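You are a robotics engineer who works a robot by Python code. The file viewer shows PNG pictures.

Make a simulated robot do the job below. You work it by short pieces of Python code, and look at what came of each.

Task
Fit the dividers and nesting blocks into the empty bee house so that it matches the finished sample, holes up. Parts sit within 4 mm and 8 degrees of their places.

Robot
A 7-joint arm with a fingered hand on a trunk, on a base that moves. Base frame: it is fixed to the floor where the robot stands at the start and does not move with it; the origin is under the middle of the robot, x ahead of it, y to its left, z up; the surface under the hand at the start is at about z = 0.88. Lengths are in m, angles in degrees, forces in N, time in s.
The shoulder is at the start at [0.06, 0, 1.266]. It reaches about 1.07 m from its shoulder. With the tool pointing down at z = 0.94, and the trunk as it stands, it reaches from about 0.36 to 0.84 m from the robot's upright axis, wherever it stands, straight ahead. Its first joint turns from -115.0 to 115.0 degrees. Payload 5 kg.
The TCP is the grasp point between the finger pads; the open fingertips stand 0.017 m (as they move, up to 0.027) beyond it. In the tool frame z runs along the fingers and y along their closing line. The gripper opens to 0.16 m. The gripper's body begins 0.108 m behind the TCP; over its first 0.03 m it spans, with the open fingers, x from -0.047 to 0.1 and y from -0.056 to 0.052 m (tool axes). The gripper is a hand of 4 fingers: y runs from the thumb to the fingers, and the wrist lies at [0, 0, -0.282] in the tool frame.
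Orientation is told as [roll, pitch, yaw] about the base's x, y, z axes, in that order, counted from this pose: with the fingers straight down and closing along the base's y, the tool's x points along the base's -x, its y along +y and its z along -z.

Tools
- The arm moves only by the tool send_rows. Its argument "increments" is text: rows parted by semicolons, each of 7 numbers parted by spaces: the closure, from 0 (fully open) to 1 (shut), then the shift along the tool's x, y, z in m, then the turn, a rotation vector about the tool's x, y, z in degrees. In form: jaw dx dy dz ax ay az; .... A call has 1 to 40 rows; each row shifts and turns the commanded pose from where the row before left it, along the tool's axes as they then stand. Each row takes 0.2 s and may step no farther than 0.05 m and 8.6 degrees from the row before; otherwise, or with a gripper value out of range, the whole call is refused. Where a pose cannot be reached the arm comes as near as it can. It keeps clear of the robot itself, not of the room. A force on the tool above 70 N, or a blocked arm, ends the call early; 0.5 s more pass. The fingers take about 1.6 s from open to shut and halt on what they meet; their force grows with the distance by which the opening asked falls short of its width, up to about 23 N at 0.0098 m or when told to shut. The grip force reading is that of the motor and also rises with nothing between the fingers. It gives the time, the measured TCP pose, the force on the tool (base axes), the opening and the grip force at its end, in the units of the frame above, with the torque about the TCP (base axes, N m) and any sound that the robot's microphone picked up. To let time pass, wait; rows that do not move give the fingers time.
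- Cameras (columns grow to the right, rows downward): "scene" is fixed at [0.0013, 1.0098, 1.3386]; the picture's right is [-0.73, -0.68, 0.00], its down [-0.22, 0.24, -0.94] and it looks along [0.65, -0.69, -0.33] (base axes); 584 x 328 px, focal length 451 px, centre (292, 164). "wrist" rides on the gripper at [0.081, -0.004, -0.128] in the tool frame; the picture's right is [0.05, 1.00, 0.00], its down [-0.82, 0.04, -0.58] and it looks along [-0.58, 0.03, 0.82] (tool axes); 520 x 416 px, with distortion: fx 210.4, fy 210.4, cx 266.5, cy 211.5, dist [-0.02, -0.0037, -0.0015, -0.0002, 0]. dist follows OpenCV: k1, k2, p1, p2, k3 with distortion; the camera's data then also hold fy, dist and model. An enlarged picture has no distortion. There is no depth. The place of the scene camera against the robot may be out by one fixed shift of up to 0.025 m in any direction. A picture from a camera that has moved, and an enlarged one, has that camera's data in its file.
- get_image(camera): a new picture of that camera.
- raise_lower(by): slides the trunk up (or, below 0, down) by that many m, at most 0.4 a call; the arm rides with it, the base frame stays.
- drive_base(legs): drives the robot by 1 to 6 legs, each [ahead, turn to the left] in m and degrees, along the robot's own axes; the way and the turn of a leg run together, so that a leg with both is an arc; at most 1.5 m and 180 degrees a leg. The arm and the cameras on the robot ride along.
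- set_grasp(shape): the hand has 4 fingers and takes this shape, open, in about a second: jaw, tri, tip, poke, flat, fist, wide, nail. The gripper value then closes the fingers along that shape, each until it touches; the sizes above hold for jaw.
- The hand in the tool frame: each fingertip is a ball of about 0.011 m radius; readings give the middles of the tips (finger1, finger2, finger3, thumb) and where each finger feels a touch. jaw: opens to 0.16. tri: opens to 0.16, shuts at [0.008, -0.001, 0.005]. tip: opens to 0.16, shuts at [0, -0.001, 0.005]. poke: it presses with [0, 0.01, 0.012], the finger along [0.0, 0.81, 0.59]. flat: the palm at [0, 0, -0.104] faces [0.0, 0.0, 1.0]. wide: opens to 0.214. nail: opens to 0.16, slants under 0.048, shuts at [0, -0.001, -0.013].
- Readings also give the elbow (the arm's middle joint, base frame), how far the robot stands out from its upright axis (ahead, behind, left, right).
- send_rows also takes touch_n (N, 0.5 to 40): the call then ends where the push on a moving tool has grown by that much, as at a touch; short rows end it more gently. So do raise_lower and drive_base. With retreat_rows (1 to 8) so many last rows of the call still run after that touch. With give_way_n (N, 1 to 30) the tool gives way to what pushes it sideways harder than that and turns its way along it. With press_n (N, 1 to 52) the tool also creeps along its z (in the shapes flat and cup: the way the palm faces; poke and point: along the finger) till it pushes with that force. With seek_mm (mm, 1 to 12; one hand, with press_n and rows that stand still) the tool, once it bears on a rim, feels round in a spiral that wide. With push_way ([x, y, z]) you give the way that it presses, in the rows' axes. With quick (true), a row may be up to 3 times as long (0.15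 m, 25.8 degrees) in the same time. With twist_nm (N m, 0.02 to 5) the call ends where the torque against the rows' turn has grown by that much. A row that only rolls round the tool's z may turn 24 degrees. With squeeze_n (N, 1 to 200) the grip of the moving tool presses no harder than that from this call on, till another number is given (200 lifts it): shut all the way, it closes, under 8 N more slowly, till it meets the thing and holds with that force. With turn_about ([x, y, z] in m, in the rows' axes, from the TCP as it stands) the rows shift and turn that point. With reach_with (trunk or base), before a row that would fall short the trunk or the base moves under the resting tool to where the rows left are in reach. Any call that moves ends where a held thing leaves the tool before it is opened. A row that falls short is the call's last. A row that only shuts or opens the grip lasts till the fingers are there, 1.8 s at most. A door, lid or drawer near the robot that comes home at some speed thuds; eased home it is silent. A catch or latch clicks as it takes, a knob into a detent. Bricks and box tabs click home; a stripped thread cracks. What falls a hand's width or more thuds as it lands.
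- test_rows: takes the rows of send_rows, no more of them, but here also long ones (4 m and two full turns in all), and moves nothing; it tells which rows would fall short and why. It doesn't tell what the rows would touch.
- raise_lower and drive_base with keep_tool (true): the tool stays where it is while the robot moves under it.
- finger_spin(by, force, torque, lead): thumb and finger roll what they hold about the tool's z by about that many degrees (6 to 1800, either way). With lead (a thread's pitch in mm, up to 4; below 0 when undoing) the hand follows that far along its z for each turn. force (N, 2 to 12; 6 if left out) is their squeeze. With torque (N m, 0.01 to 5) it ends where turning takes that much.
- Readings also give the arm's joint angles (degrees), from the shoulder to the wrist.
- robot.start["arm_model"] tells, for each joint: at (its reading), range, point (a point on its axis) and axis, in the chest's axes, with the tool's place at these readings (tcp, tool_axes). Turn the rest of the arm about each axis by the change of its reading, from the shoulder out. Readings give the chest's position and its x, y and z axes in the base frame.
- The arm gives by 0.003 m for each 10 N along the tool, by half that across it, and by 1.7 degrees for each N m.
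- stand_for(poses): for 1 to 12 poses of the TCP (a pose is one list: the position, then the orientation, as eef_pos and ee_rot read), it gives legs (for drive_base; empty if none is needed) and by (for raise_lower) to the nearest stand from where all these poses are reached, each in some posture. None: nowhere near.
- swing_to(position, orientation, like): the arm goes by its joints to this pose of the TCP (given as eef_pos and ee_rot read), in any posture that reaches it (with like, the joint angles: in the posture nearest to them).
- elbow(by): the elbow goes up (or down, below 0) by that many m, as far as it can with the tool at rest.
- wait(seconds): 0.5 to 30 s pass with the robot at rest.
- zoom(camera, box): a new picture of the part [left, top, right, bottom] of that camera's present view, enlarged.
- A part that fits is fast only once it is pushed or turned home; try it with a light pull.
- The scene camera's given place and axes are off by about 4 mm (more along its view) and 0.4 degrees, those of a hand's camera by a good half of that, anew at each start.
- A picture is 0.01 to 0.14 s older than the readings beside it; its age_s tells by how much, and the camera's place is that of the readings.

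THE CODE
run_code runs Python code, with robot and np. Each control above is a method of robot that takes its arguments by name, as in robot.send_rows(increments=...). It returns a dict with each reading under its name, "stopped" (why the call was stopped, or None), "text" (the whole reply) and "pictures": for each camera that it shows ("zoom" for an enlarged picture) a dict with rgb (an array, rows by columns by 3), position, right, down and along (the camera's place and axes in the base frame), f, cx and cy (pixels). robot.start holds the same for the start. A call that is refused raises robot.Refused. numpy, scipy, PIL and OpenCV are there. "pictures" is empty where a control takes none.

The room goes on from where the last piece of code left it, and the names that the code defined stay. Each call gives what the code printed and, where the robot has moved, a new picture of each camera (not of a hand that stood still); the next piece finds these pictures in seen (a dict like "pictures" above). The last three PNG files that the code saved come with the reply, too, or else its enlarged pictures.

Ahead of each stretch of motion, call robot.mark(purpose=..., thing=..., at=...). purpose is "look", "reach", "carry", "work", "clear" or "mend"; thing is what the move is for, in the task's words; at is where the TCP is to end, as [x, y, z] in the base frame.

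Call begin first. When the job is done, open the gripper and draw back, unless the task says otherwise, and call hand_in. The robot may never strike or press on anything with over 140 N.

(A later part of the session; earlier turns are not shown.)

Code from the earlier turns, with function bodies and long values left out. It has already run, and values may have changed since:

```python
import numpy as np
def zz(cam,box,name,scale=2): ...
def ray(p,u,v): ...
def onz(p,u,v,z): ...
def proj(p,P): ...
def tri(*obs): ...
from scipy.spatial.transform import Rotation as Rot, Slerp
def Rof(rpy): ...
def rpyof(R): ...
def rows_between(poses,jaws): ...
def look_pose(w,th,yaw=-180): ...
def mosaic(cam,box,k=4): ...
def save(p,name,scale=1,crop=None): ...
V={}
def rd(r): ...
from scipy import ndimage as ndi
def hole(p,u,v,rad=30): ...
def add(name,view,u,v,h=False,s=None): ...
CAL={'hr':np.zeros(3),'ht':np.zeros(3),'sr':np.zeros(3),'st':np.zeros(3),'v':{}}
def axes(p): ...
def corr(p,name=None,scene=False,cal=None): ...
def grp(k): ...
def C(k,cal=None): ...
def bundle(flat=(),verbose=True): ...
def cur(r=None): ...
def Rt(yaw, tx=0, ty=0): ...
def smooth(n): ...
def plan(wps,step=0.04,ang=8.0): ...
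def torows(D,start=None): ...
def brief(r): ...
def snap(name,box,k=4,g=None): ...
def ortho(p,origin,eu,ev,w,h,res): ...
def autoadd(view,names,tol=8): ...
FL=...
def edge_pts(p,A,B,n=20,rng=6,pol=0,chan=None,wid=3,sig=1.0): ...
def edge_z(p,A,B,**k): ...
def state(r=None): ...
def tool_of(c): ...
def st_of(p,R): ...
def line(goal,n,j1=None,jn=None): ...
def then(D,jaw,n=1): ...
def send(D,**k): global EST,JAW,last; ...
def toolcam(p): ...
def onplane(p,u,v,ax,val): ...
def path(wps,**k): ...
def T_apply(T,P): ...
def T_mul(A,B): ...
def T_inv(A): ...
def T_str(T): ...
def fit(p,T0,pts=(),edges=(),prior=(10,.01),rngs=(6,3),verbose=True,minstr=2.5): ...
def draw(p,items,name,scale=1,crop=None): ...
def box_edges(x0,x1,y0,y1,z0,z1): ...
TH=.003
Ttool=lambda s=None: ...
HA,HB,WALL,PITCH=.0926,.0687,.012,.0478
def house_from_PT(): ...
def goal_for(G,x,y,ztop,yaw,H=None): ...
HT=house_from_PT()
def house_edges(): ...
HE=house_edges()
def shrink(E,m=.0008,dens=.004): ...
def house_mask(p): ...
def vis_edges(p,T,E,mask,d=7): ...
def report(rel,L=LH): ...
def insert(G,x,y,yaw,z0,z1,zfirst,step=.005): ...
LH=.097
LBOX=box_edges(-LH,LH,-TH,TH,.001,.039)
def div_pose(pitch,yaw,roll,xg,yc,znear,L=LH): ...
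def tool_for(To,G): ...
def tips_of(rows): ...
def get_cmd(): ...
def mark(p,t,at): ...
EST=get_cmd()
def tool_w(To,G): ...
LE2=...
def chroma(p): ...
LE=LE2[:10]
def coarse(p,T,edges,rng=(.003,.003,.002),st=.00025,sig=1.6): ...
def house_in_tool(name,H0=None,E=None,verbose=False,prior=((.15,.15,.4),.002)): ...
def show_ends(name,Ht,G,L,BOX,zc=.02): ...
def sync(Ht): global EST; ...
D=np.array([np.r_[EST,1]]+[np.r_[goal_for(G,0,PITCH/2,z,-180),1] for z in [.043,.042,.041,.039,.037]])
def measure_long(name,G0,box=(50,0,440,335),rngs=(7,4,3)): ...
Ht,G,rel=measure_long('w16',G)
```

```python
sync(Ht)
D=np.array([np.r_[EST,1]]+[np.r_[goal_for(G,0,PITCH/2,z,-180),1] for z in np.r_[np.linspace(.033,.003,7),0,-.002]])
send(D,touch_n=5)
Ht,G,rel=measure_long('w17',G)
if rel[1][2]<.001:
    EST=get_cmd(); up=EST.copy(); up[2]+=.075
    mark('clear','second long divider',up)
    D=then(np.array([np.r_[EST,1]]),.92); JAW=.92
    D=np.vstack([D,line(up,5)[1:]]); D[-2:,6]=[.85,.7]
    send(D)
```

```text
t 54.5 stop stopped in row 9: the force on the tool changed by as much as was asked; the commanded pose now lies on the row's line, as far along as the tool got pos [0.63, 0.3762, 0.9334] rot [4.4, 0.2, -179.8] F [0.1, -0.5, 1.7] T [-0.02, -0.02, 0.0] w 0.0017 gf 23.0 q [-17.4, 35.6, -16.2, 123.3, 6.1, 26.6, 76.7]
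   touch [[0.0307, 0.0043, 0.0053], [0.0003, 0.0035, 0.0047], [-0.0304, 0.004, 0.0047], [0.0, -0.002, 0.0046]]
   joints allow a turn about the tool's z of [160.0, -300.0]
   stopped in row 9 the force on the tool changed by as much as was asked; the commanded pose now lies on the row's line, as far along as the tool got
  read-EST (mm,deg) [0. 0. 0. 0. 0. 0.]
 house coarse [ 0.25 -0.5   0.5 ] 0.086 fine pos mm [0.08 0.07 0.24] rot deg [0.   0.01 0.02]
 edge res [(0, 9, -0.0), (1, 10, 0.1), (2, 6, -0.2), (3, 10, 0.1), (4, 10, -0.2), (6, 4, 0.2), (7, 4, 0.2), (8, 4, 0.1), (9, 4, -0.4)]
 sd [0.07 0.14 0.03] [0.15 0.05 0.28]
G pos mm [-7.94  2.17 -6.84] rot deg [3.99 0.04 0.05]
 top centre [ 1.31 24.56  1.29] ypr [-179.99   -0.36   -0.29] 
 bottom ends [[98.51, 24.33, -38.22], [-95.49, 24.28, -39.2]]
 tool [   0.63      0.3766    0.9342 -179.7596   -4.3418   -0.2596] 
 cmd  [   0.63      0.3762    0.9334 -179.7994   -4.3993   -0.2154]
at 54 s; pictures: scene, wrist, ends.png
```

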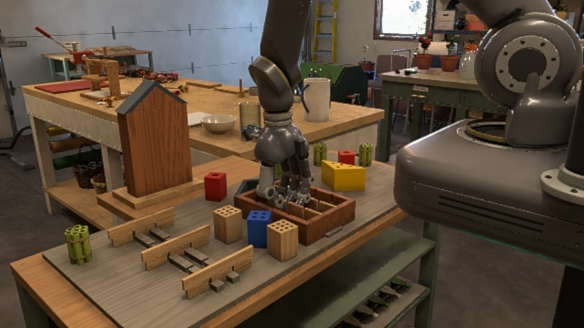

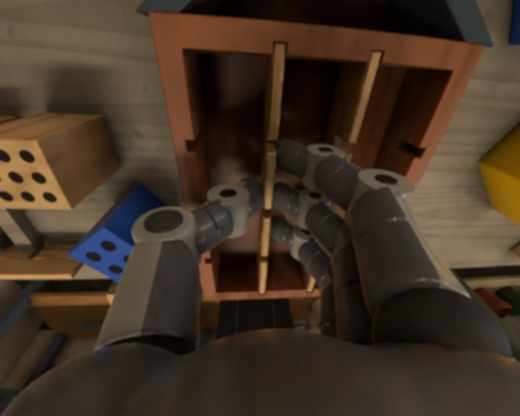

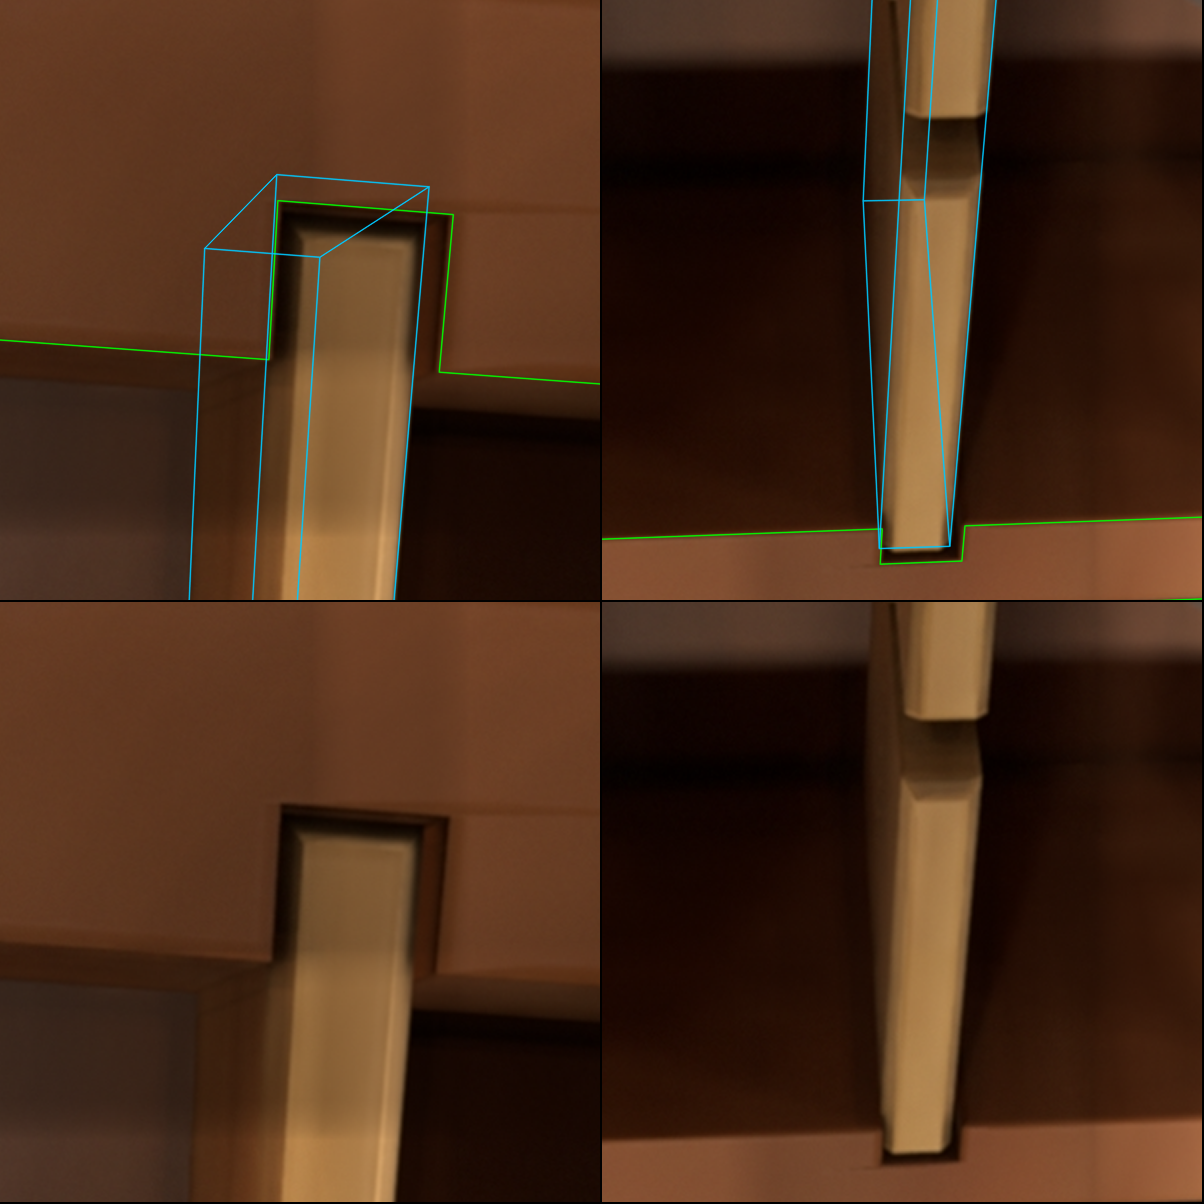

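```python
EST=get_cmd(); up=EST.copy(); up[2]+=.05
mark('clear','second long divider',up)
D=then(np.array([np.r_[EST,1]]),.92); JAW=.92
D=np.vstack([D,line(up,4)[1:]])
send(D)
mark('reach','first short divider',[.547,.619,.928])
D=path([[.625,.41,1.015,-165,-3.5,-.8,.7],[.58,.54,1.03,-118,-1,-3,.15],[.548,.617,1.02,-89.8,0,-4.5,0]])
print(robot.test_rows(increments=torows(D))['text'])
send(D)
last=robot.set_grasp(shape='tip'); JAW=0; brief(last); print(last['fingertips'])
V['s18']=mosaic('scene',[130,110,290,260],6); save(V['s18'],'s18.png',1.2)
```

```text
t 56.5 stop None pos [0.6301, 0.3735, 0.9833] rot [4.3, 0.2, -179.8] F [1.1, -0.2, 0.0] T [0.0, -0.01, -0.02] w 0.0125 gf 0.0 q [-20.3, 28.9, -19.6, 123.9, 1.8, 33.7, 76.3]
   joints allow a turn about the tool's z of [180.0, -300.0]
  read-EST (mm,deg) [ 0.66 -1.71 -0.25 -0.11 -0.05 -0.09]
every row is in reach
fingertips at the last pose, as now bent (base frame): [[0.566, 0.647, 1.015], [0.566, 0.617, 1.015], [0.566, 0.587, 1.015], [0.53, 0.617, 1.014]]
t 59.6 stop None pos [0.5483, 0.6174, 1.0198] rot [4.6, 0.0, -89.9] F [-0.1, 0.1, 0.5] T [0.01, 0.02, 0.02] w 0.1498 gf 0.1 q [-33.3, 21.0, 3.1, 127.1, -16.6, 32.9, 36.0]
   joints allow a turn about the tool's z of [240.0, -240.0]
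  read-EST (mm,deg) [ 0.3   0.4  -0.2  -0.1   0.01 -0.1 ]
t 60.6 stop None pos [0.5483, 0.6176, 1.0196] rot [4.6, 0.1, -90.0] F [0.0, -0.1, 0.2] T [0.01, 0.0, 0.01] w 0.1602 gf 0.0 q [-33.1, 21.0, 3.1, 127.1, -16.5, 32.9, 35.9]
[[0.0295, 0.1234, -0.0125], [-0.0006, 0.0901, 0.0075], [-0.0298, 0.1218, -0.0133], [0.0, -0.0927, 0.0036]]
at 61 s; pictures: scene, wrist, s18.png
```

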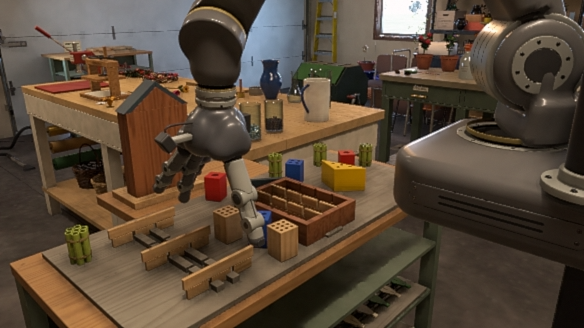

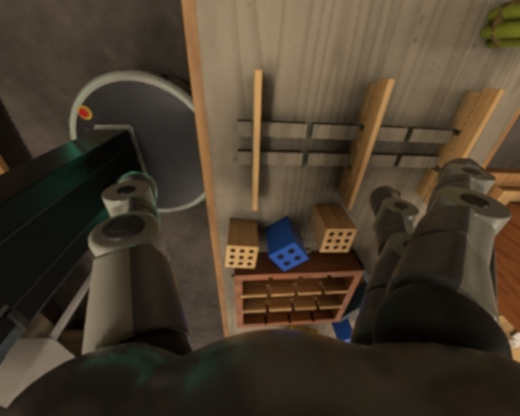

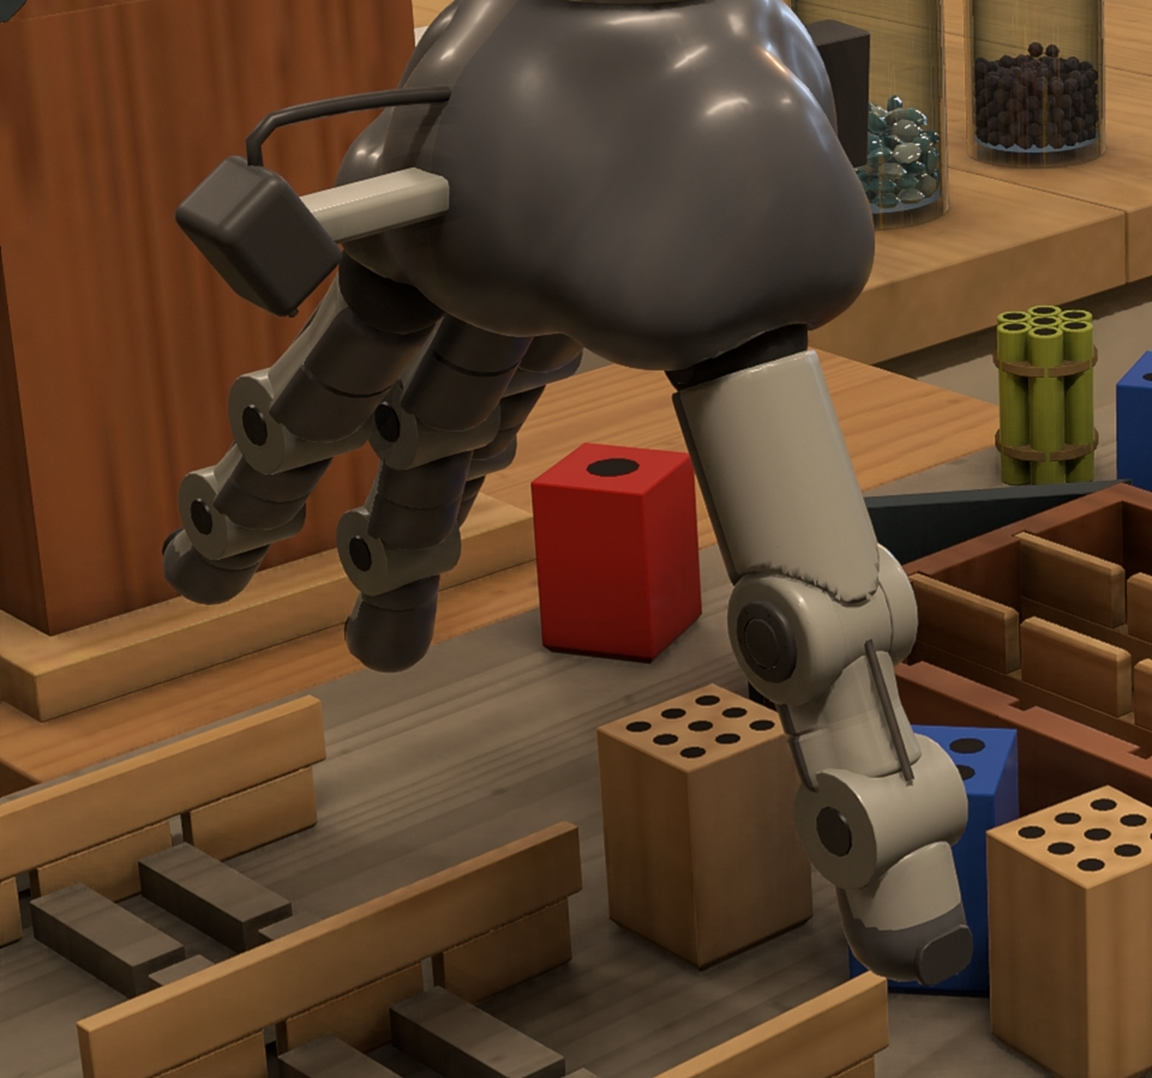

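```python
snap('w18',[205,40,520,335],6)
autoadd('w18',['woodC','woodD','blueB0','blueB1','blueB2','blueB3','woodC1','woodC2','woodD1','woodD2'],tol=14)
PT=bundle(FL,verbose=False); print(CAL['v']['w18'],np.degrees(CAL['hr']),CAL['ht']); HT=house_from_PT(); print(T_str(HT))
print(st_of(*tool_of(C('w18'))),get_cmd())
SH=.0733;SL=.068
SBOX=box_edges(-SH,SH,-TH,TH,0,.02)+box_edges(-SL,-.0274,-TH,TH,.02,.039)+box_edges(-.0204,.0204,-TH,TH,.02,.039)+box_edges(.0274,SL,-TH,TH,.02,.039)
S={k:(Rof([0,0,-89.8]),np.array([x,.6192,.9321])) for k,x in(('S1',.546),('S2',.6695),('S3',.7928))}
_=draw(C('w18'),[(S[k],SBOX,(0,255,0)) for k in S],'fit.png',1,(150,100,2000,1150))
```

```text
[ 0.0005 -0.0001 -0.0009 -0.0004 -0.0002 -0.0001] [0.1514 0.2097 0.0134] [0.0007 0.0025 0.0003]
pos mm [620.93 350.4  940.66] rot deg [0.   0.   0.13]
[  0.548    0.6177   1.0206 -89.9403   0.124   -4.646 ] [  0.5485   0.6178   1.0197 -89.8093   0.015   -4.5169]
at 61 s; pictures: scene, wrist, fit.png
```

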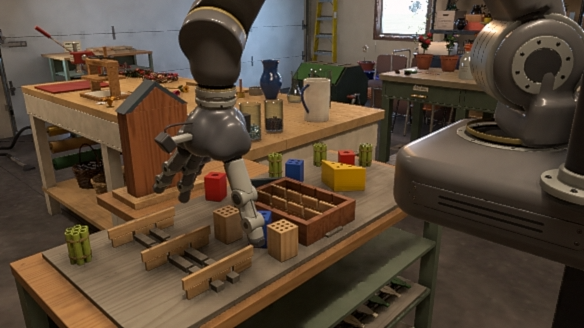

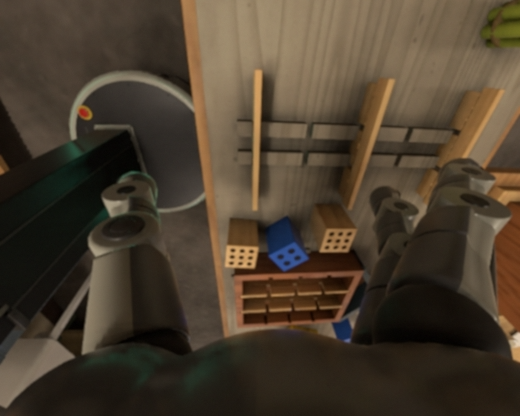

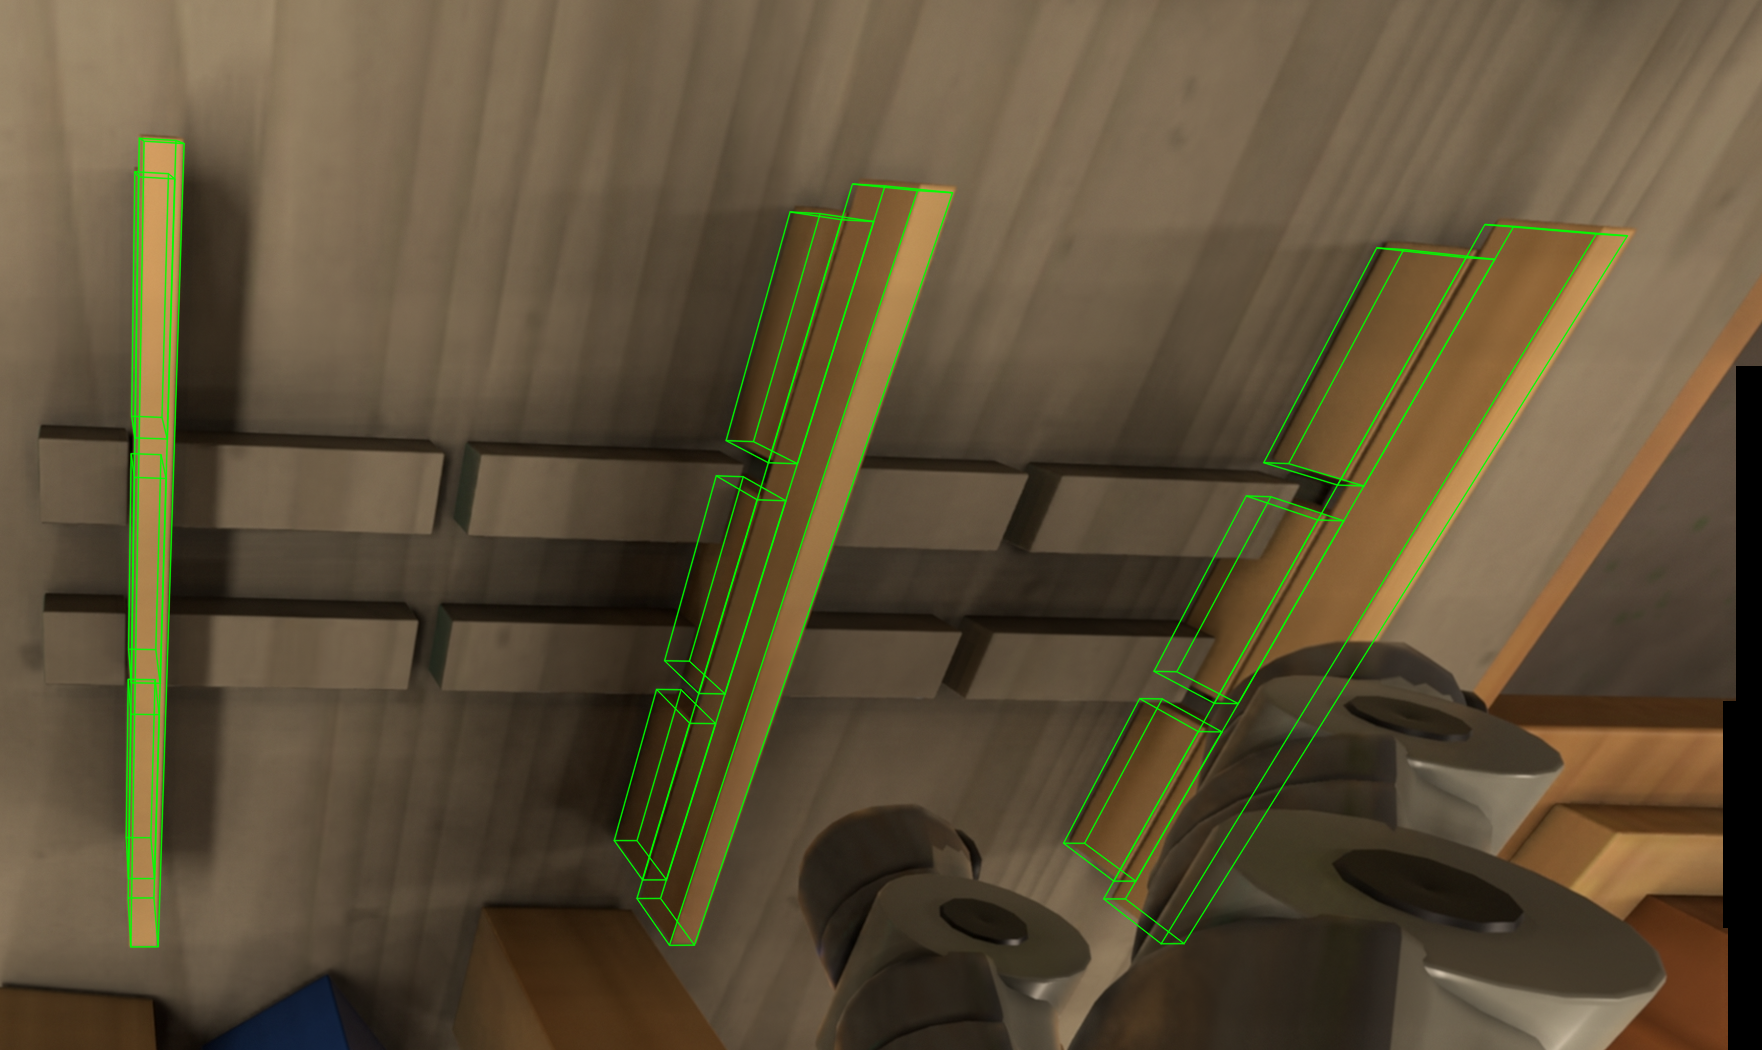

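```python
SH=.0731
S={k:(Rof([0,0,-89.85]),np.array([x,y,.9328])) for k,x,y in(('S1',.5461,.6195),('S2',.6697,.6197),('S3',.7932,.6199))}
GS=(Rot.from_euler('x',4.5,degrees=True).as_matrix(),np.array([0,.0022,-.0042]))
EST=get_cmd(); gr=tool_w(S['S1'],GS); print(gr)
send(line(gr+[0,0,.018,0,0,0],8,.82,6)); print(last['fingertips'])
```

```text
[  0.5442   0.6195   0.9284 -89.8505   0.0118  -4.5   ]
t 62.7 stop None pos [0.5446, 0.6182, 0.9459] rot [4.6, 0.0, -90.0] F [0.4, 0.0, 0.6] T [0.03, 0.01, -0.02] w 0.0568 gf 0.0 q [-35.5, 31.0, 1.0, 127.3, -15.6, 21.3, 41.8]
   joints allow a turn about the tool's z of [220.0, -250.0]
  read-EST (mm,deg) [ 0.36 -1.3  -0.54 -0.15 -0.01 -0.1 ]
[[0.0306, 0.1251, -0.0145], [0.0001, 0.0302, 0.0056], [-0.0298, 0.124, -0.0139], [-0.0007, -0.0503, 0.0039]]
at 63 s; pictures: scene, wrist
```

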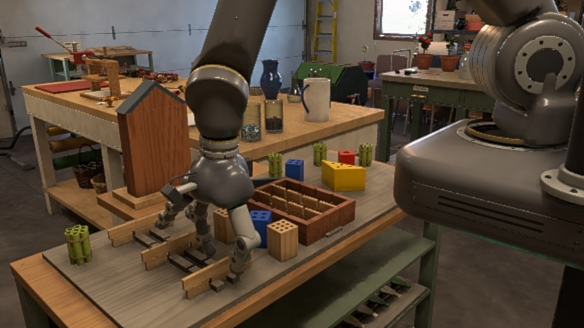

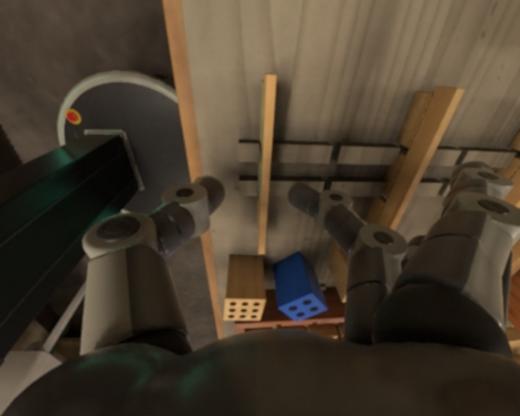

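```python
D=then(line(gr,3),.82); D=then(D,1.0,2)
send(D,squeeze_n=200); print(last['fingertips'])
mark('carry','first short divider',[.571,.35,.936])
send(line(EST+[0,0,.055,0,0,0],6))
snap('w19',[200,45,340,320],6); tc=toolcam(V['w19'])
SBOX=box_edges(-SH,SH,-TH,TH,0,.02)+box_edges(-SL,-.0274,-TH,TH,.02,.039)+box_edges(-.0204,.0204,-TH,TH,.02,.039)+box_edges(.0274,SL,-TH,TH,.02,.039)
save(V['w19'],'w19.png')
V['s19']=mosaic('scene',[165,195,275,275],6)
_=draw(C('s19'),[(T_mul(Ttool(),GS),SBOX,(0,255,0))],'fit2.png',2)
```

```text
t 66.4 stop None pos [0.5453, 0.6191, 0.9286] rot [4.7, 0.0, -89.9] F [0.9, -0.5, 0.1] T [-0.01, -0.02, 0.01] w 0.0031 gf 23.2 q [-36.3, 33.7, 0.3, 126.8, -15.2, 18.6, 43.1]
   mean force [0.45, 0.13, -0.05]
   touch [None, [-0.0003, 0.0018, 0.0051], None, [0.0004, -0.004, 0.0024]]
   joints allow a turn about the tool's z of [210.0, -250.0]
  read-EST (mm,deg) [ 1.06 -0.4   0.16 -0.05 -0.   -0.2 ]
[[0.0293, 0.1048, 0.0002], [-0.0001, 0.0084, 0.0064], [-0.0288, 0.1048, -0.0001], [0.0001, -0.0129, 0.0026]]
t 68.0 stop None pos [0.5438, 0.6211, 0.9844] rot [4.7, 0.1, -89.9] F [-0.6, -0.3, 0.2] T [0.01, -0.04, 0.0] w 0.0031 gf 22.4 q [-34.8, 25.7, 1.9, 127.5, -15.9, 27.0, 39.0]
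   touch [None, [0.0002, 0.0021, 0.0048], None, [0.0004, -0.0044, 0.0046]]
   joints allow a turn about the tool's z of [240.0, -250.0]
  read-EST (mm,deg) [-0.44  1.6   0.96 -0.06  0.1  -0.2 ]
at 68 s; pictures: scene, wrist, w19.png, fit2.png
```

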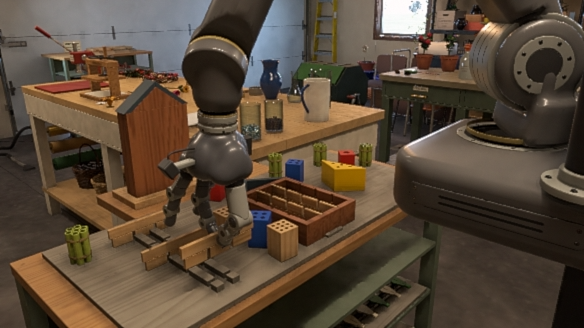

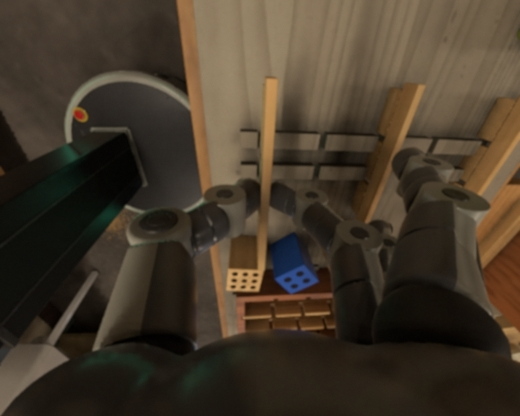

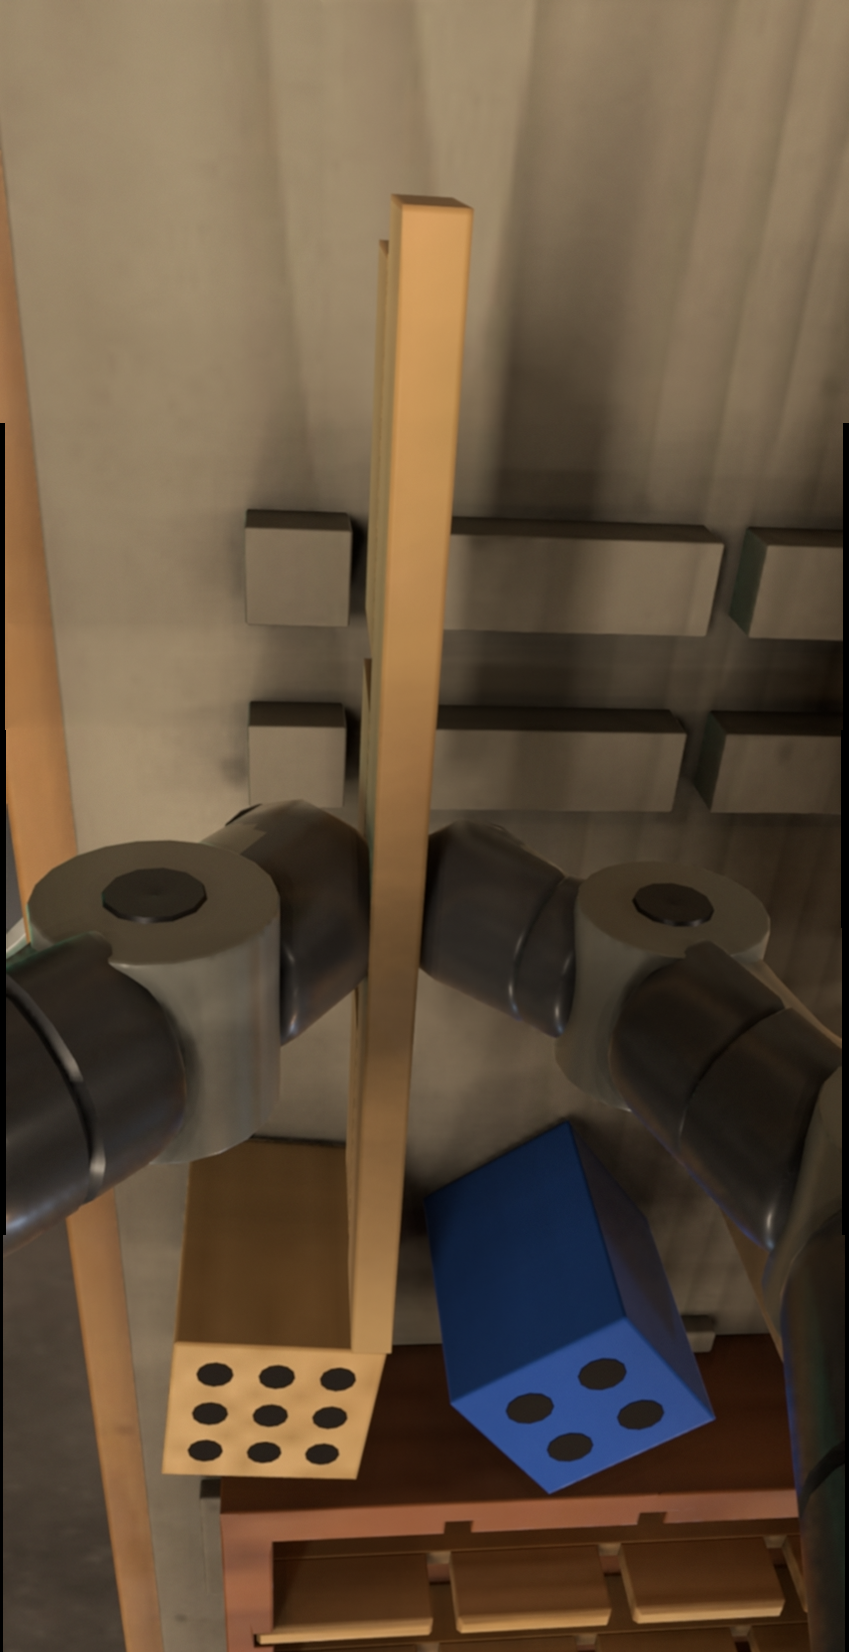

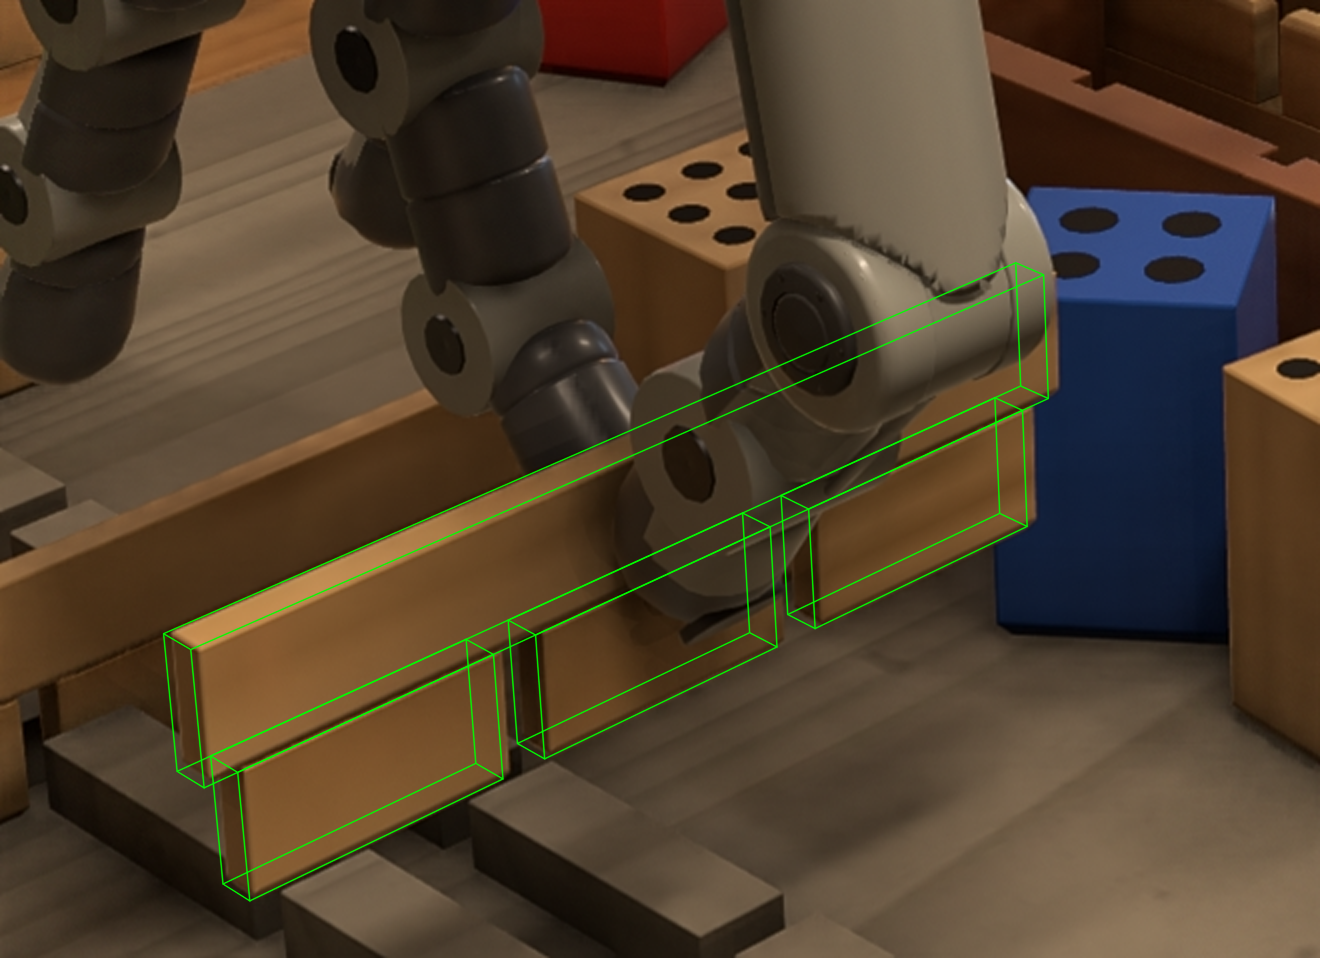

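```python
SE=[([.070,TH,0],[.015,TH,0],dict(n=16,pol=1)),([-.022,TH,0],[-.070,TH,0],dict(n=16,pol=1)),([.070,-TH,0],[.015,-TH,0],dict(n=16,pol=-1)),([-.022,-TH,0],[-.070,-TH,0],dict(n=16,pol=-1)),
([SH,-.002,0],[SH,.002,0],dict(n=4,pol=1)),([-SH,-.002,0],[-SH,.002,0],dict(n=4,pol=-1))]
spts=[([SH,-TH,0],(400,204)),([SH,TH,0],(473,208)),([SH,-TH,.02],(392,195)),([SH,TH,.02],(455,199)),([-SH,-TH,0],(352,1351)),([-SH,TH,0],(391,1353))]
G=fit(tc,GS,spts,SE,prior=(np.array([5,.5,2]),np.array([.002,.003,.001])),rngs=(4,3)); print(T_str(G))
print('tooth corner',T_apply(T_inv(G),onplane(tc,379,241,2,G[1][2]+.039))*1e3, T_apply(T_inv(G),onplane(tc,364,659,2,G[1][2]+.039))*1e3)
_=draw(tc,[(G,SBOX,(0,255,0))],'fit.png',1.2,(250,150,600,1400))
_=draw(C('s19'),[(T_mul(Ttool(),G),SBOX,(0,255,0))],'fit2.png',2)
```

```text
pt res [[2.2, -0.3], [-0.4, 0.1], [0.9, 0.1], [-1.0, -0.1], [-1.1, 1.4], [-0.3, -0.6]]
 edge res [(0, 11, -0.3), (1, 14, -0.1), (2, 14, 0.1), (3, 15, 0.2), (4, 4, 0.0), (5, 1, -0.3)]
 sd [0.55 0.22 0.03] [0.03 0.04 0.32]
pos mm [ 0.32  0.18 -4.23] rot deg [ 2.4  -0.61 -0.01]
tooth corner [[68.1775 -3.6068 38.4578]] [[20.1086 -3.5699 38.971 ]]
at 68 s; pictures: fit.png, fit2.png
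```

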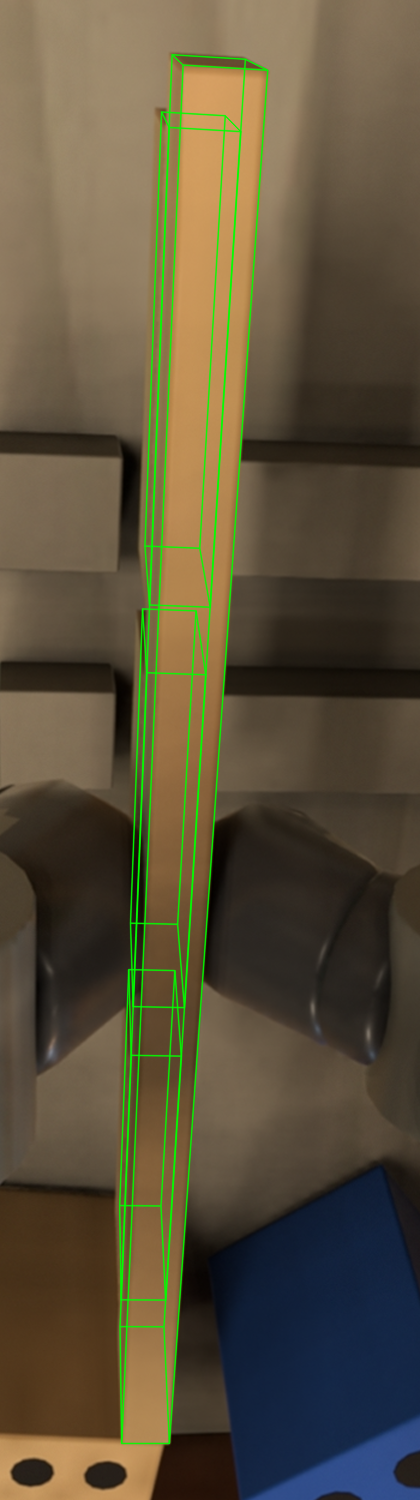

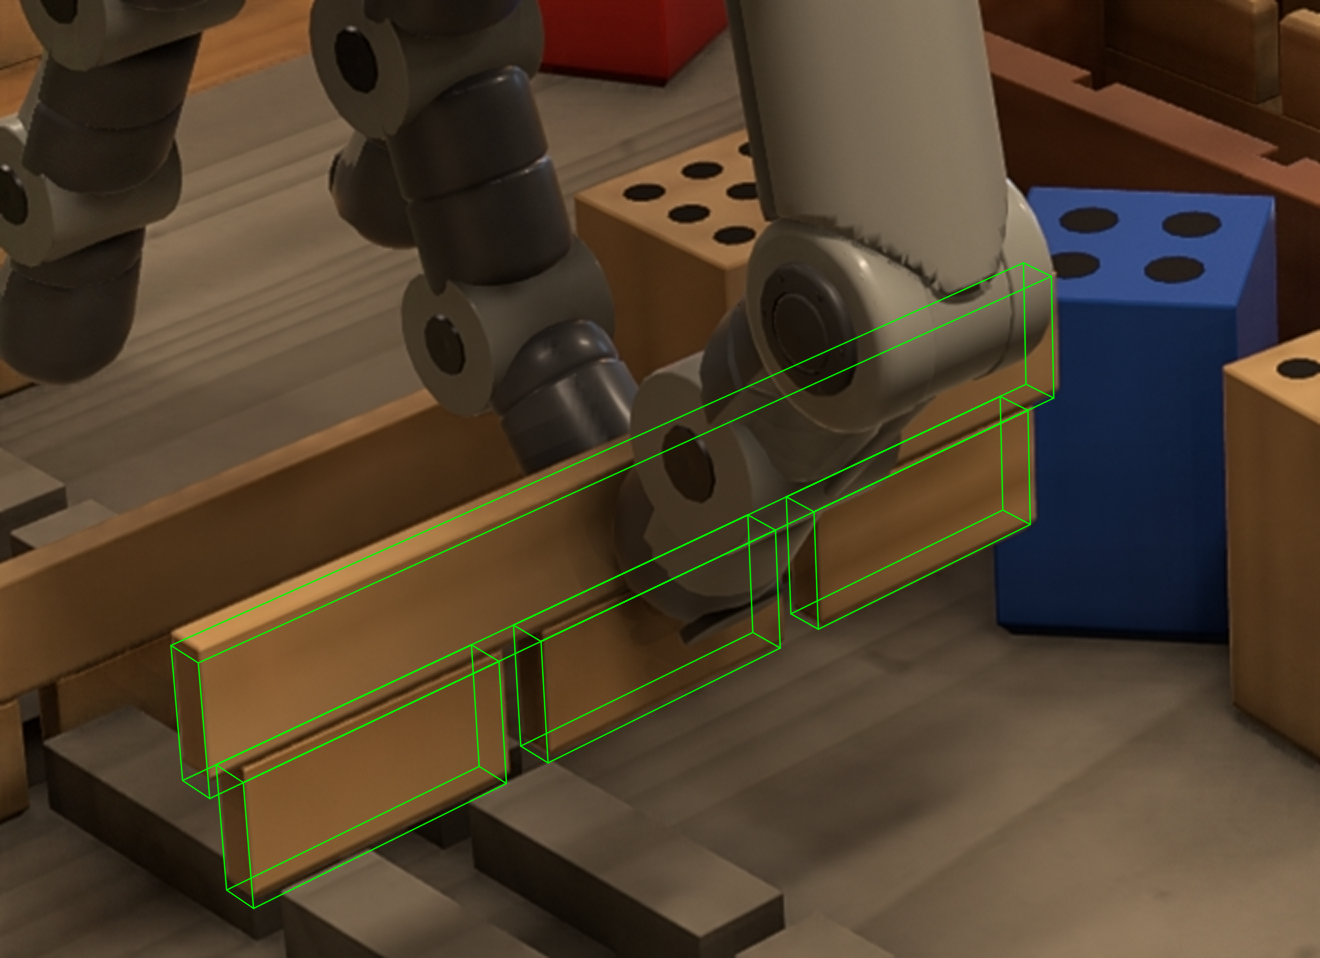

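```python
spts2=spts[:2]+spts[4:]+[([SL,-TH,.039],(379,241)),([.0204,-TH,.039],(364,659),3)]
G=fit(tc,GS,spts2,SE,prior=(np.array([5,.3,2]),np.array([.002,.003,.001])),rngs=(4,3)); print(T_str(G))
g=goal_for(G,-PITCH,0,0.0455,-90); print(g)
D=path([[EST[0]+.001,.605,1.012,EST[3],0,EST[5],1],[.558,.50,1.02,g[3],g[4],g[5],1],np.r_[g+[-.001,.022,.027,0,0,0],1],np.r_[g+[0,0,.008,0,0,0],1]],step=.035)
D=np.vstack([D,np.r_[g+[0,0,.002,0,0,0],1],np.r_[g,1]]); print(D[:,:3].round(3))
send(D,squeeze_n=10); print(last['fingertips'])
SE2=SE+[([.066,-TH,.039],[.030,-TH,.039],dict(n=10,pol=-1))]
def measure_short(name,G0,box=(60,0,520,335),rngs=(7,4,3),prior=(np.array([1.5,.7,1]),.001)):
    snap(name,list(box),6); tc=toolcam(V[name])
    Ht=house_in_tool(name)
    G1,b,s=coarse(tc,G0,SE,rng=(.0015,.002,0))
    G=fit(tc,G1,(),SE2,prior=prior,rngs=rngs); print('G',T_str(G),b*1e3)
    rel=T_mul(T_inv(Ht),G)
    print(' top centre',(rel[1]*1e3).round(2),'ypr',st_of(rel[1],rel[0])[3:].round(2),'\n ears',(T_apply(rel,[[SH,0,.02],[-SH,0,.02]])*1e3).round(2).tolist(),'\n teeth',(T_apply(rel,[[SL,0,.04],[-SL,0,.04]])*1e3).round(2).tolist())
    print(' tool',st_of(*T_mul(HT,T_inv(Ht))[::-1]),'\n cmd ',EST)
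    show_ends(name,Ht,G,SH,SBOX); return Ht,G,rel
Ht,G,rel=measure_short('w20',G)
V['s20']=mosaic('scene',[250,160,360,235],6); save(V['s20'],'s20.png',2)
```

```text
pt res [[2.1, -0.2], [-0.1, 0.1], [-1.1, 1.9], [-0.4, -0.6], [-0.0, 0.2], [-0.1, -2.3]]
 edge res [(0, 9, -0.3), (1, 14, -0.1), (2, 14, 0.1), (3, 15, 0.2), (4, 4, 0.0), (5, 1, -0.3)]
 sd [0.23 0.21 0.03] [0.04 0.04 0.32]
pos mm [ 0.34  0.17 -4.56] rot deg [ 3.26 -0.4  -0.01]
[  0.5732   0.35     0.9816 -89.8872   0.4067  -3.2543]
[[0.544 0.619 0.983]
 [0.544 0.615 0.997]
 [0.546 0.595 1.014]
 [0.55  0.56  1.018]
 [0.555 0.525 1.02 ]
 [0.559 0.49  1.02 ]
 [0.564 0.455 1.019]
 [0.568 0.42  1.016]
 [0.571 0.385 1.011]
 [0.573 0.359 1.   ]
 [0.573 0.35  0.99 ]
 [0.573 0.35  0.984]
 [0.573 0.35  0.982]]
t 70.8 stop None pos [0.574, 0.3509, 0.981] rot [3.3, 0.4, -89.8] F [0.3, 0.1, 0.3] T [0.01, 0.02, 0.0] w 0.0022 gf 10.3 q [5.6, 21.6, 1.9, 136.3, -6.0, 21.8, -7.7]
   touch [None, [0.0, 0.0022, 0.006], None, [0.0006, -0.0041, 0.004]]
   joints allow a turn about the tool's z of [280.0, -210.0]
  read-EST (mm,deg) [ 0.78  0.92 -0.6   0.06  0.   -0.04]
[[0.0296, 0.0942, 0.0041], [-0.0001, 0.01, 0.0065], [-0.0307, 0.0938, 0.0047], [-0.0004, -0.0142, 0.0042]]
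 house coarse [ 1.25  0.   -0.5 ] 0.097 fine pos mm [-0.08  0.09  0.29] rot deg [-0.06  0.01 -0.08]
 edge res [(0, 16, -0.0), (1, 10, -1.2), (2, 16, -0.1), (3, 16, 0.2), (4, 2, 0.0), (5, 4, -0.1), (6, 10, 0.1)]
 sd [0.08 0.31 0.04] [0.06 0.04 0.41]
G pos mm [ 1.08  0.07 -4.32] rot deg [ 3.09 -0.54  0.  ] [0.75 0.   0.  ]
 top centre [-48.36   1.17  45.21] ypr [-89.98  -0.15  -0.23] 
 ears [[-48.31, 74.21, 25.01], [-48.25, -71.99, 25.4]] 
 teeth [[-48.23, 69.06, 5.03], [-48.17, -66.94, 5.39]]
 tool [  0.5727   0.3504   0.9815 -89.8482   0.4024  -3.3122] 
 cmd  [  0.5732   0.35     0.9816 -89.8872   0.4067  -3.2543]
at 71 s; pictures: scene, wrist, ends.png, s20.png
```

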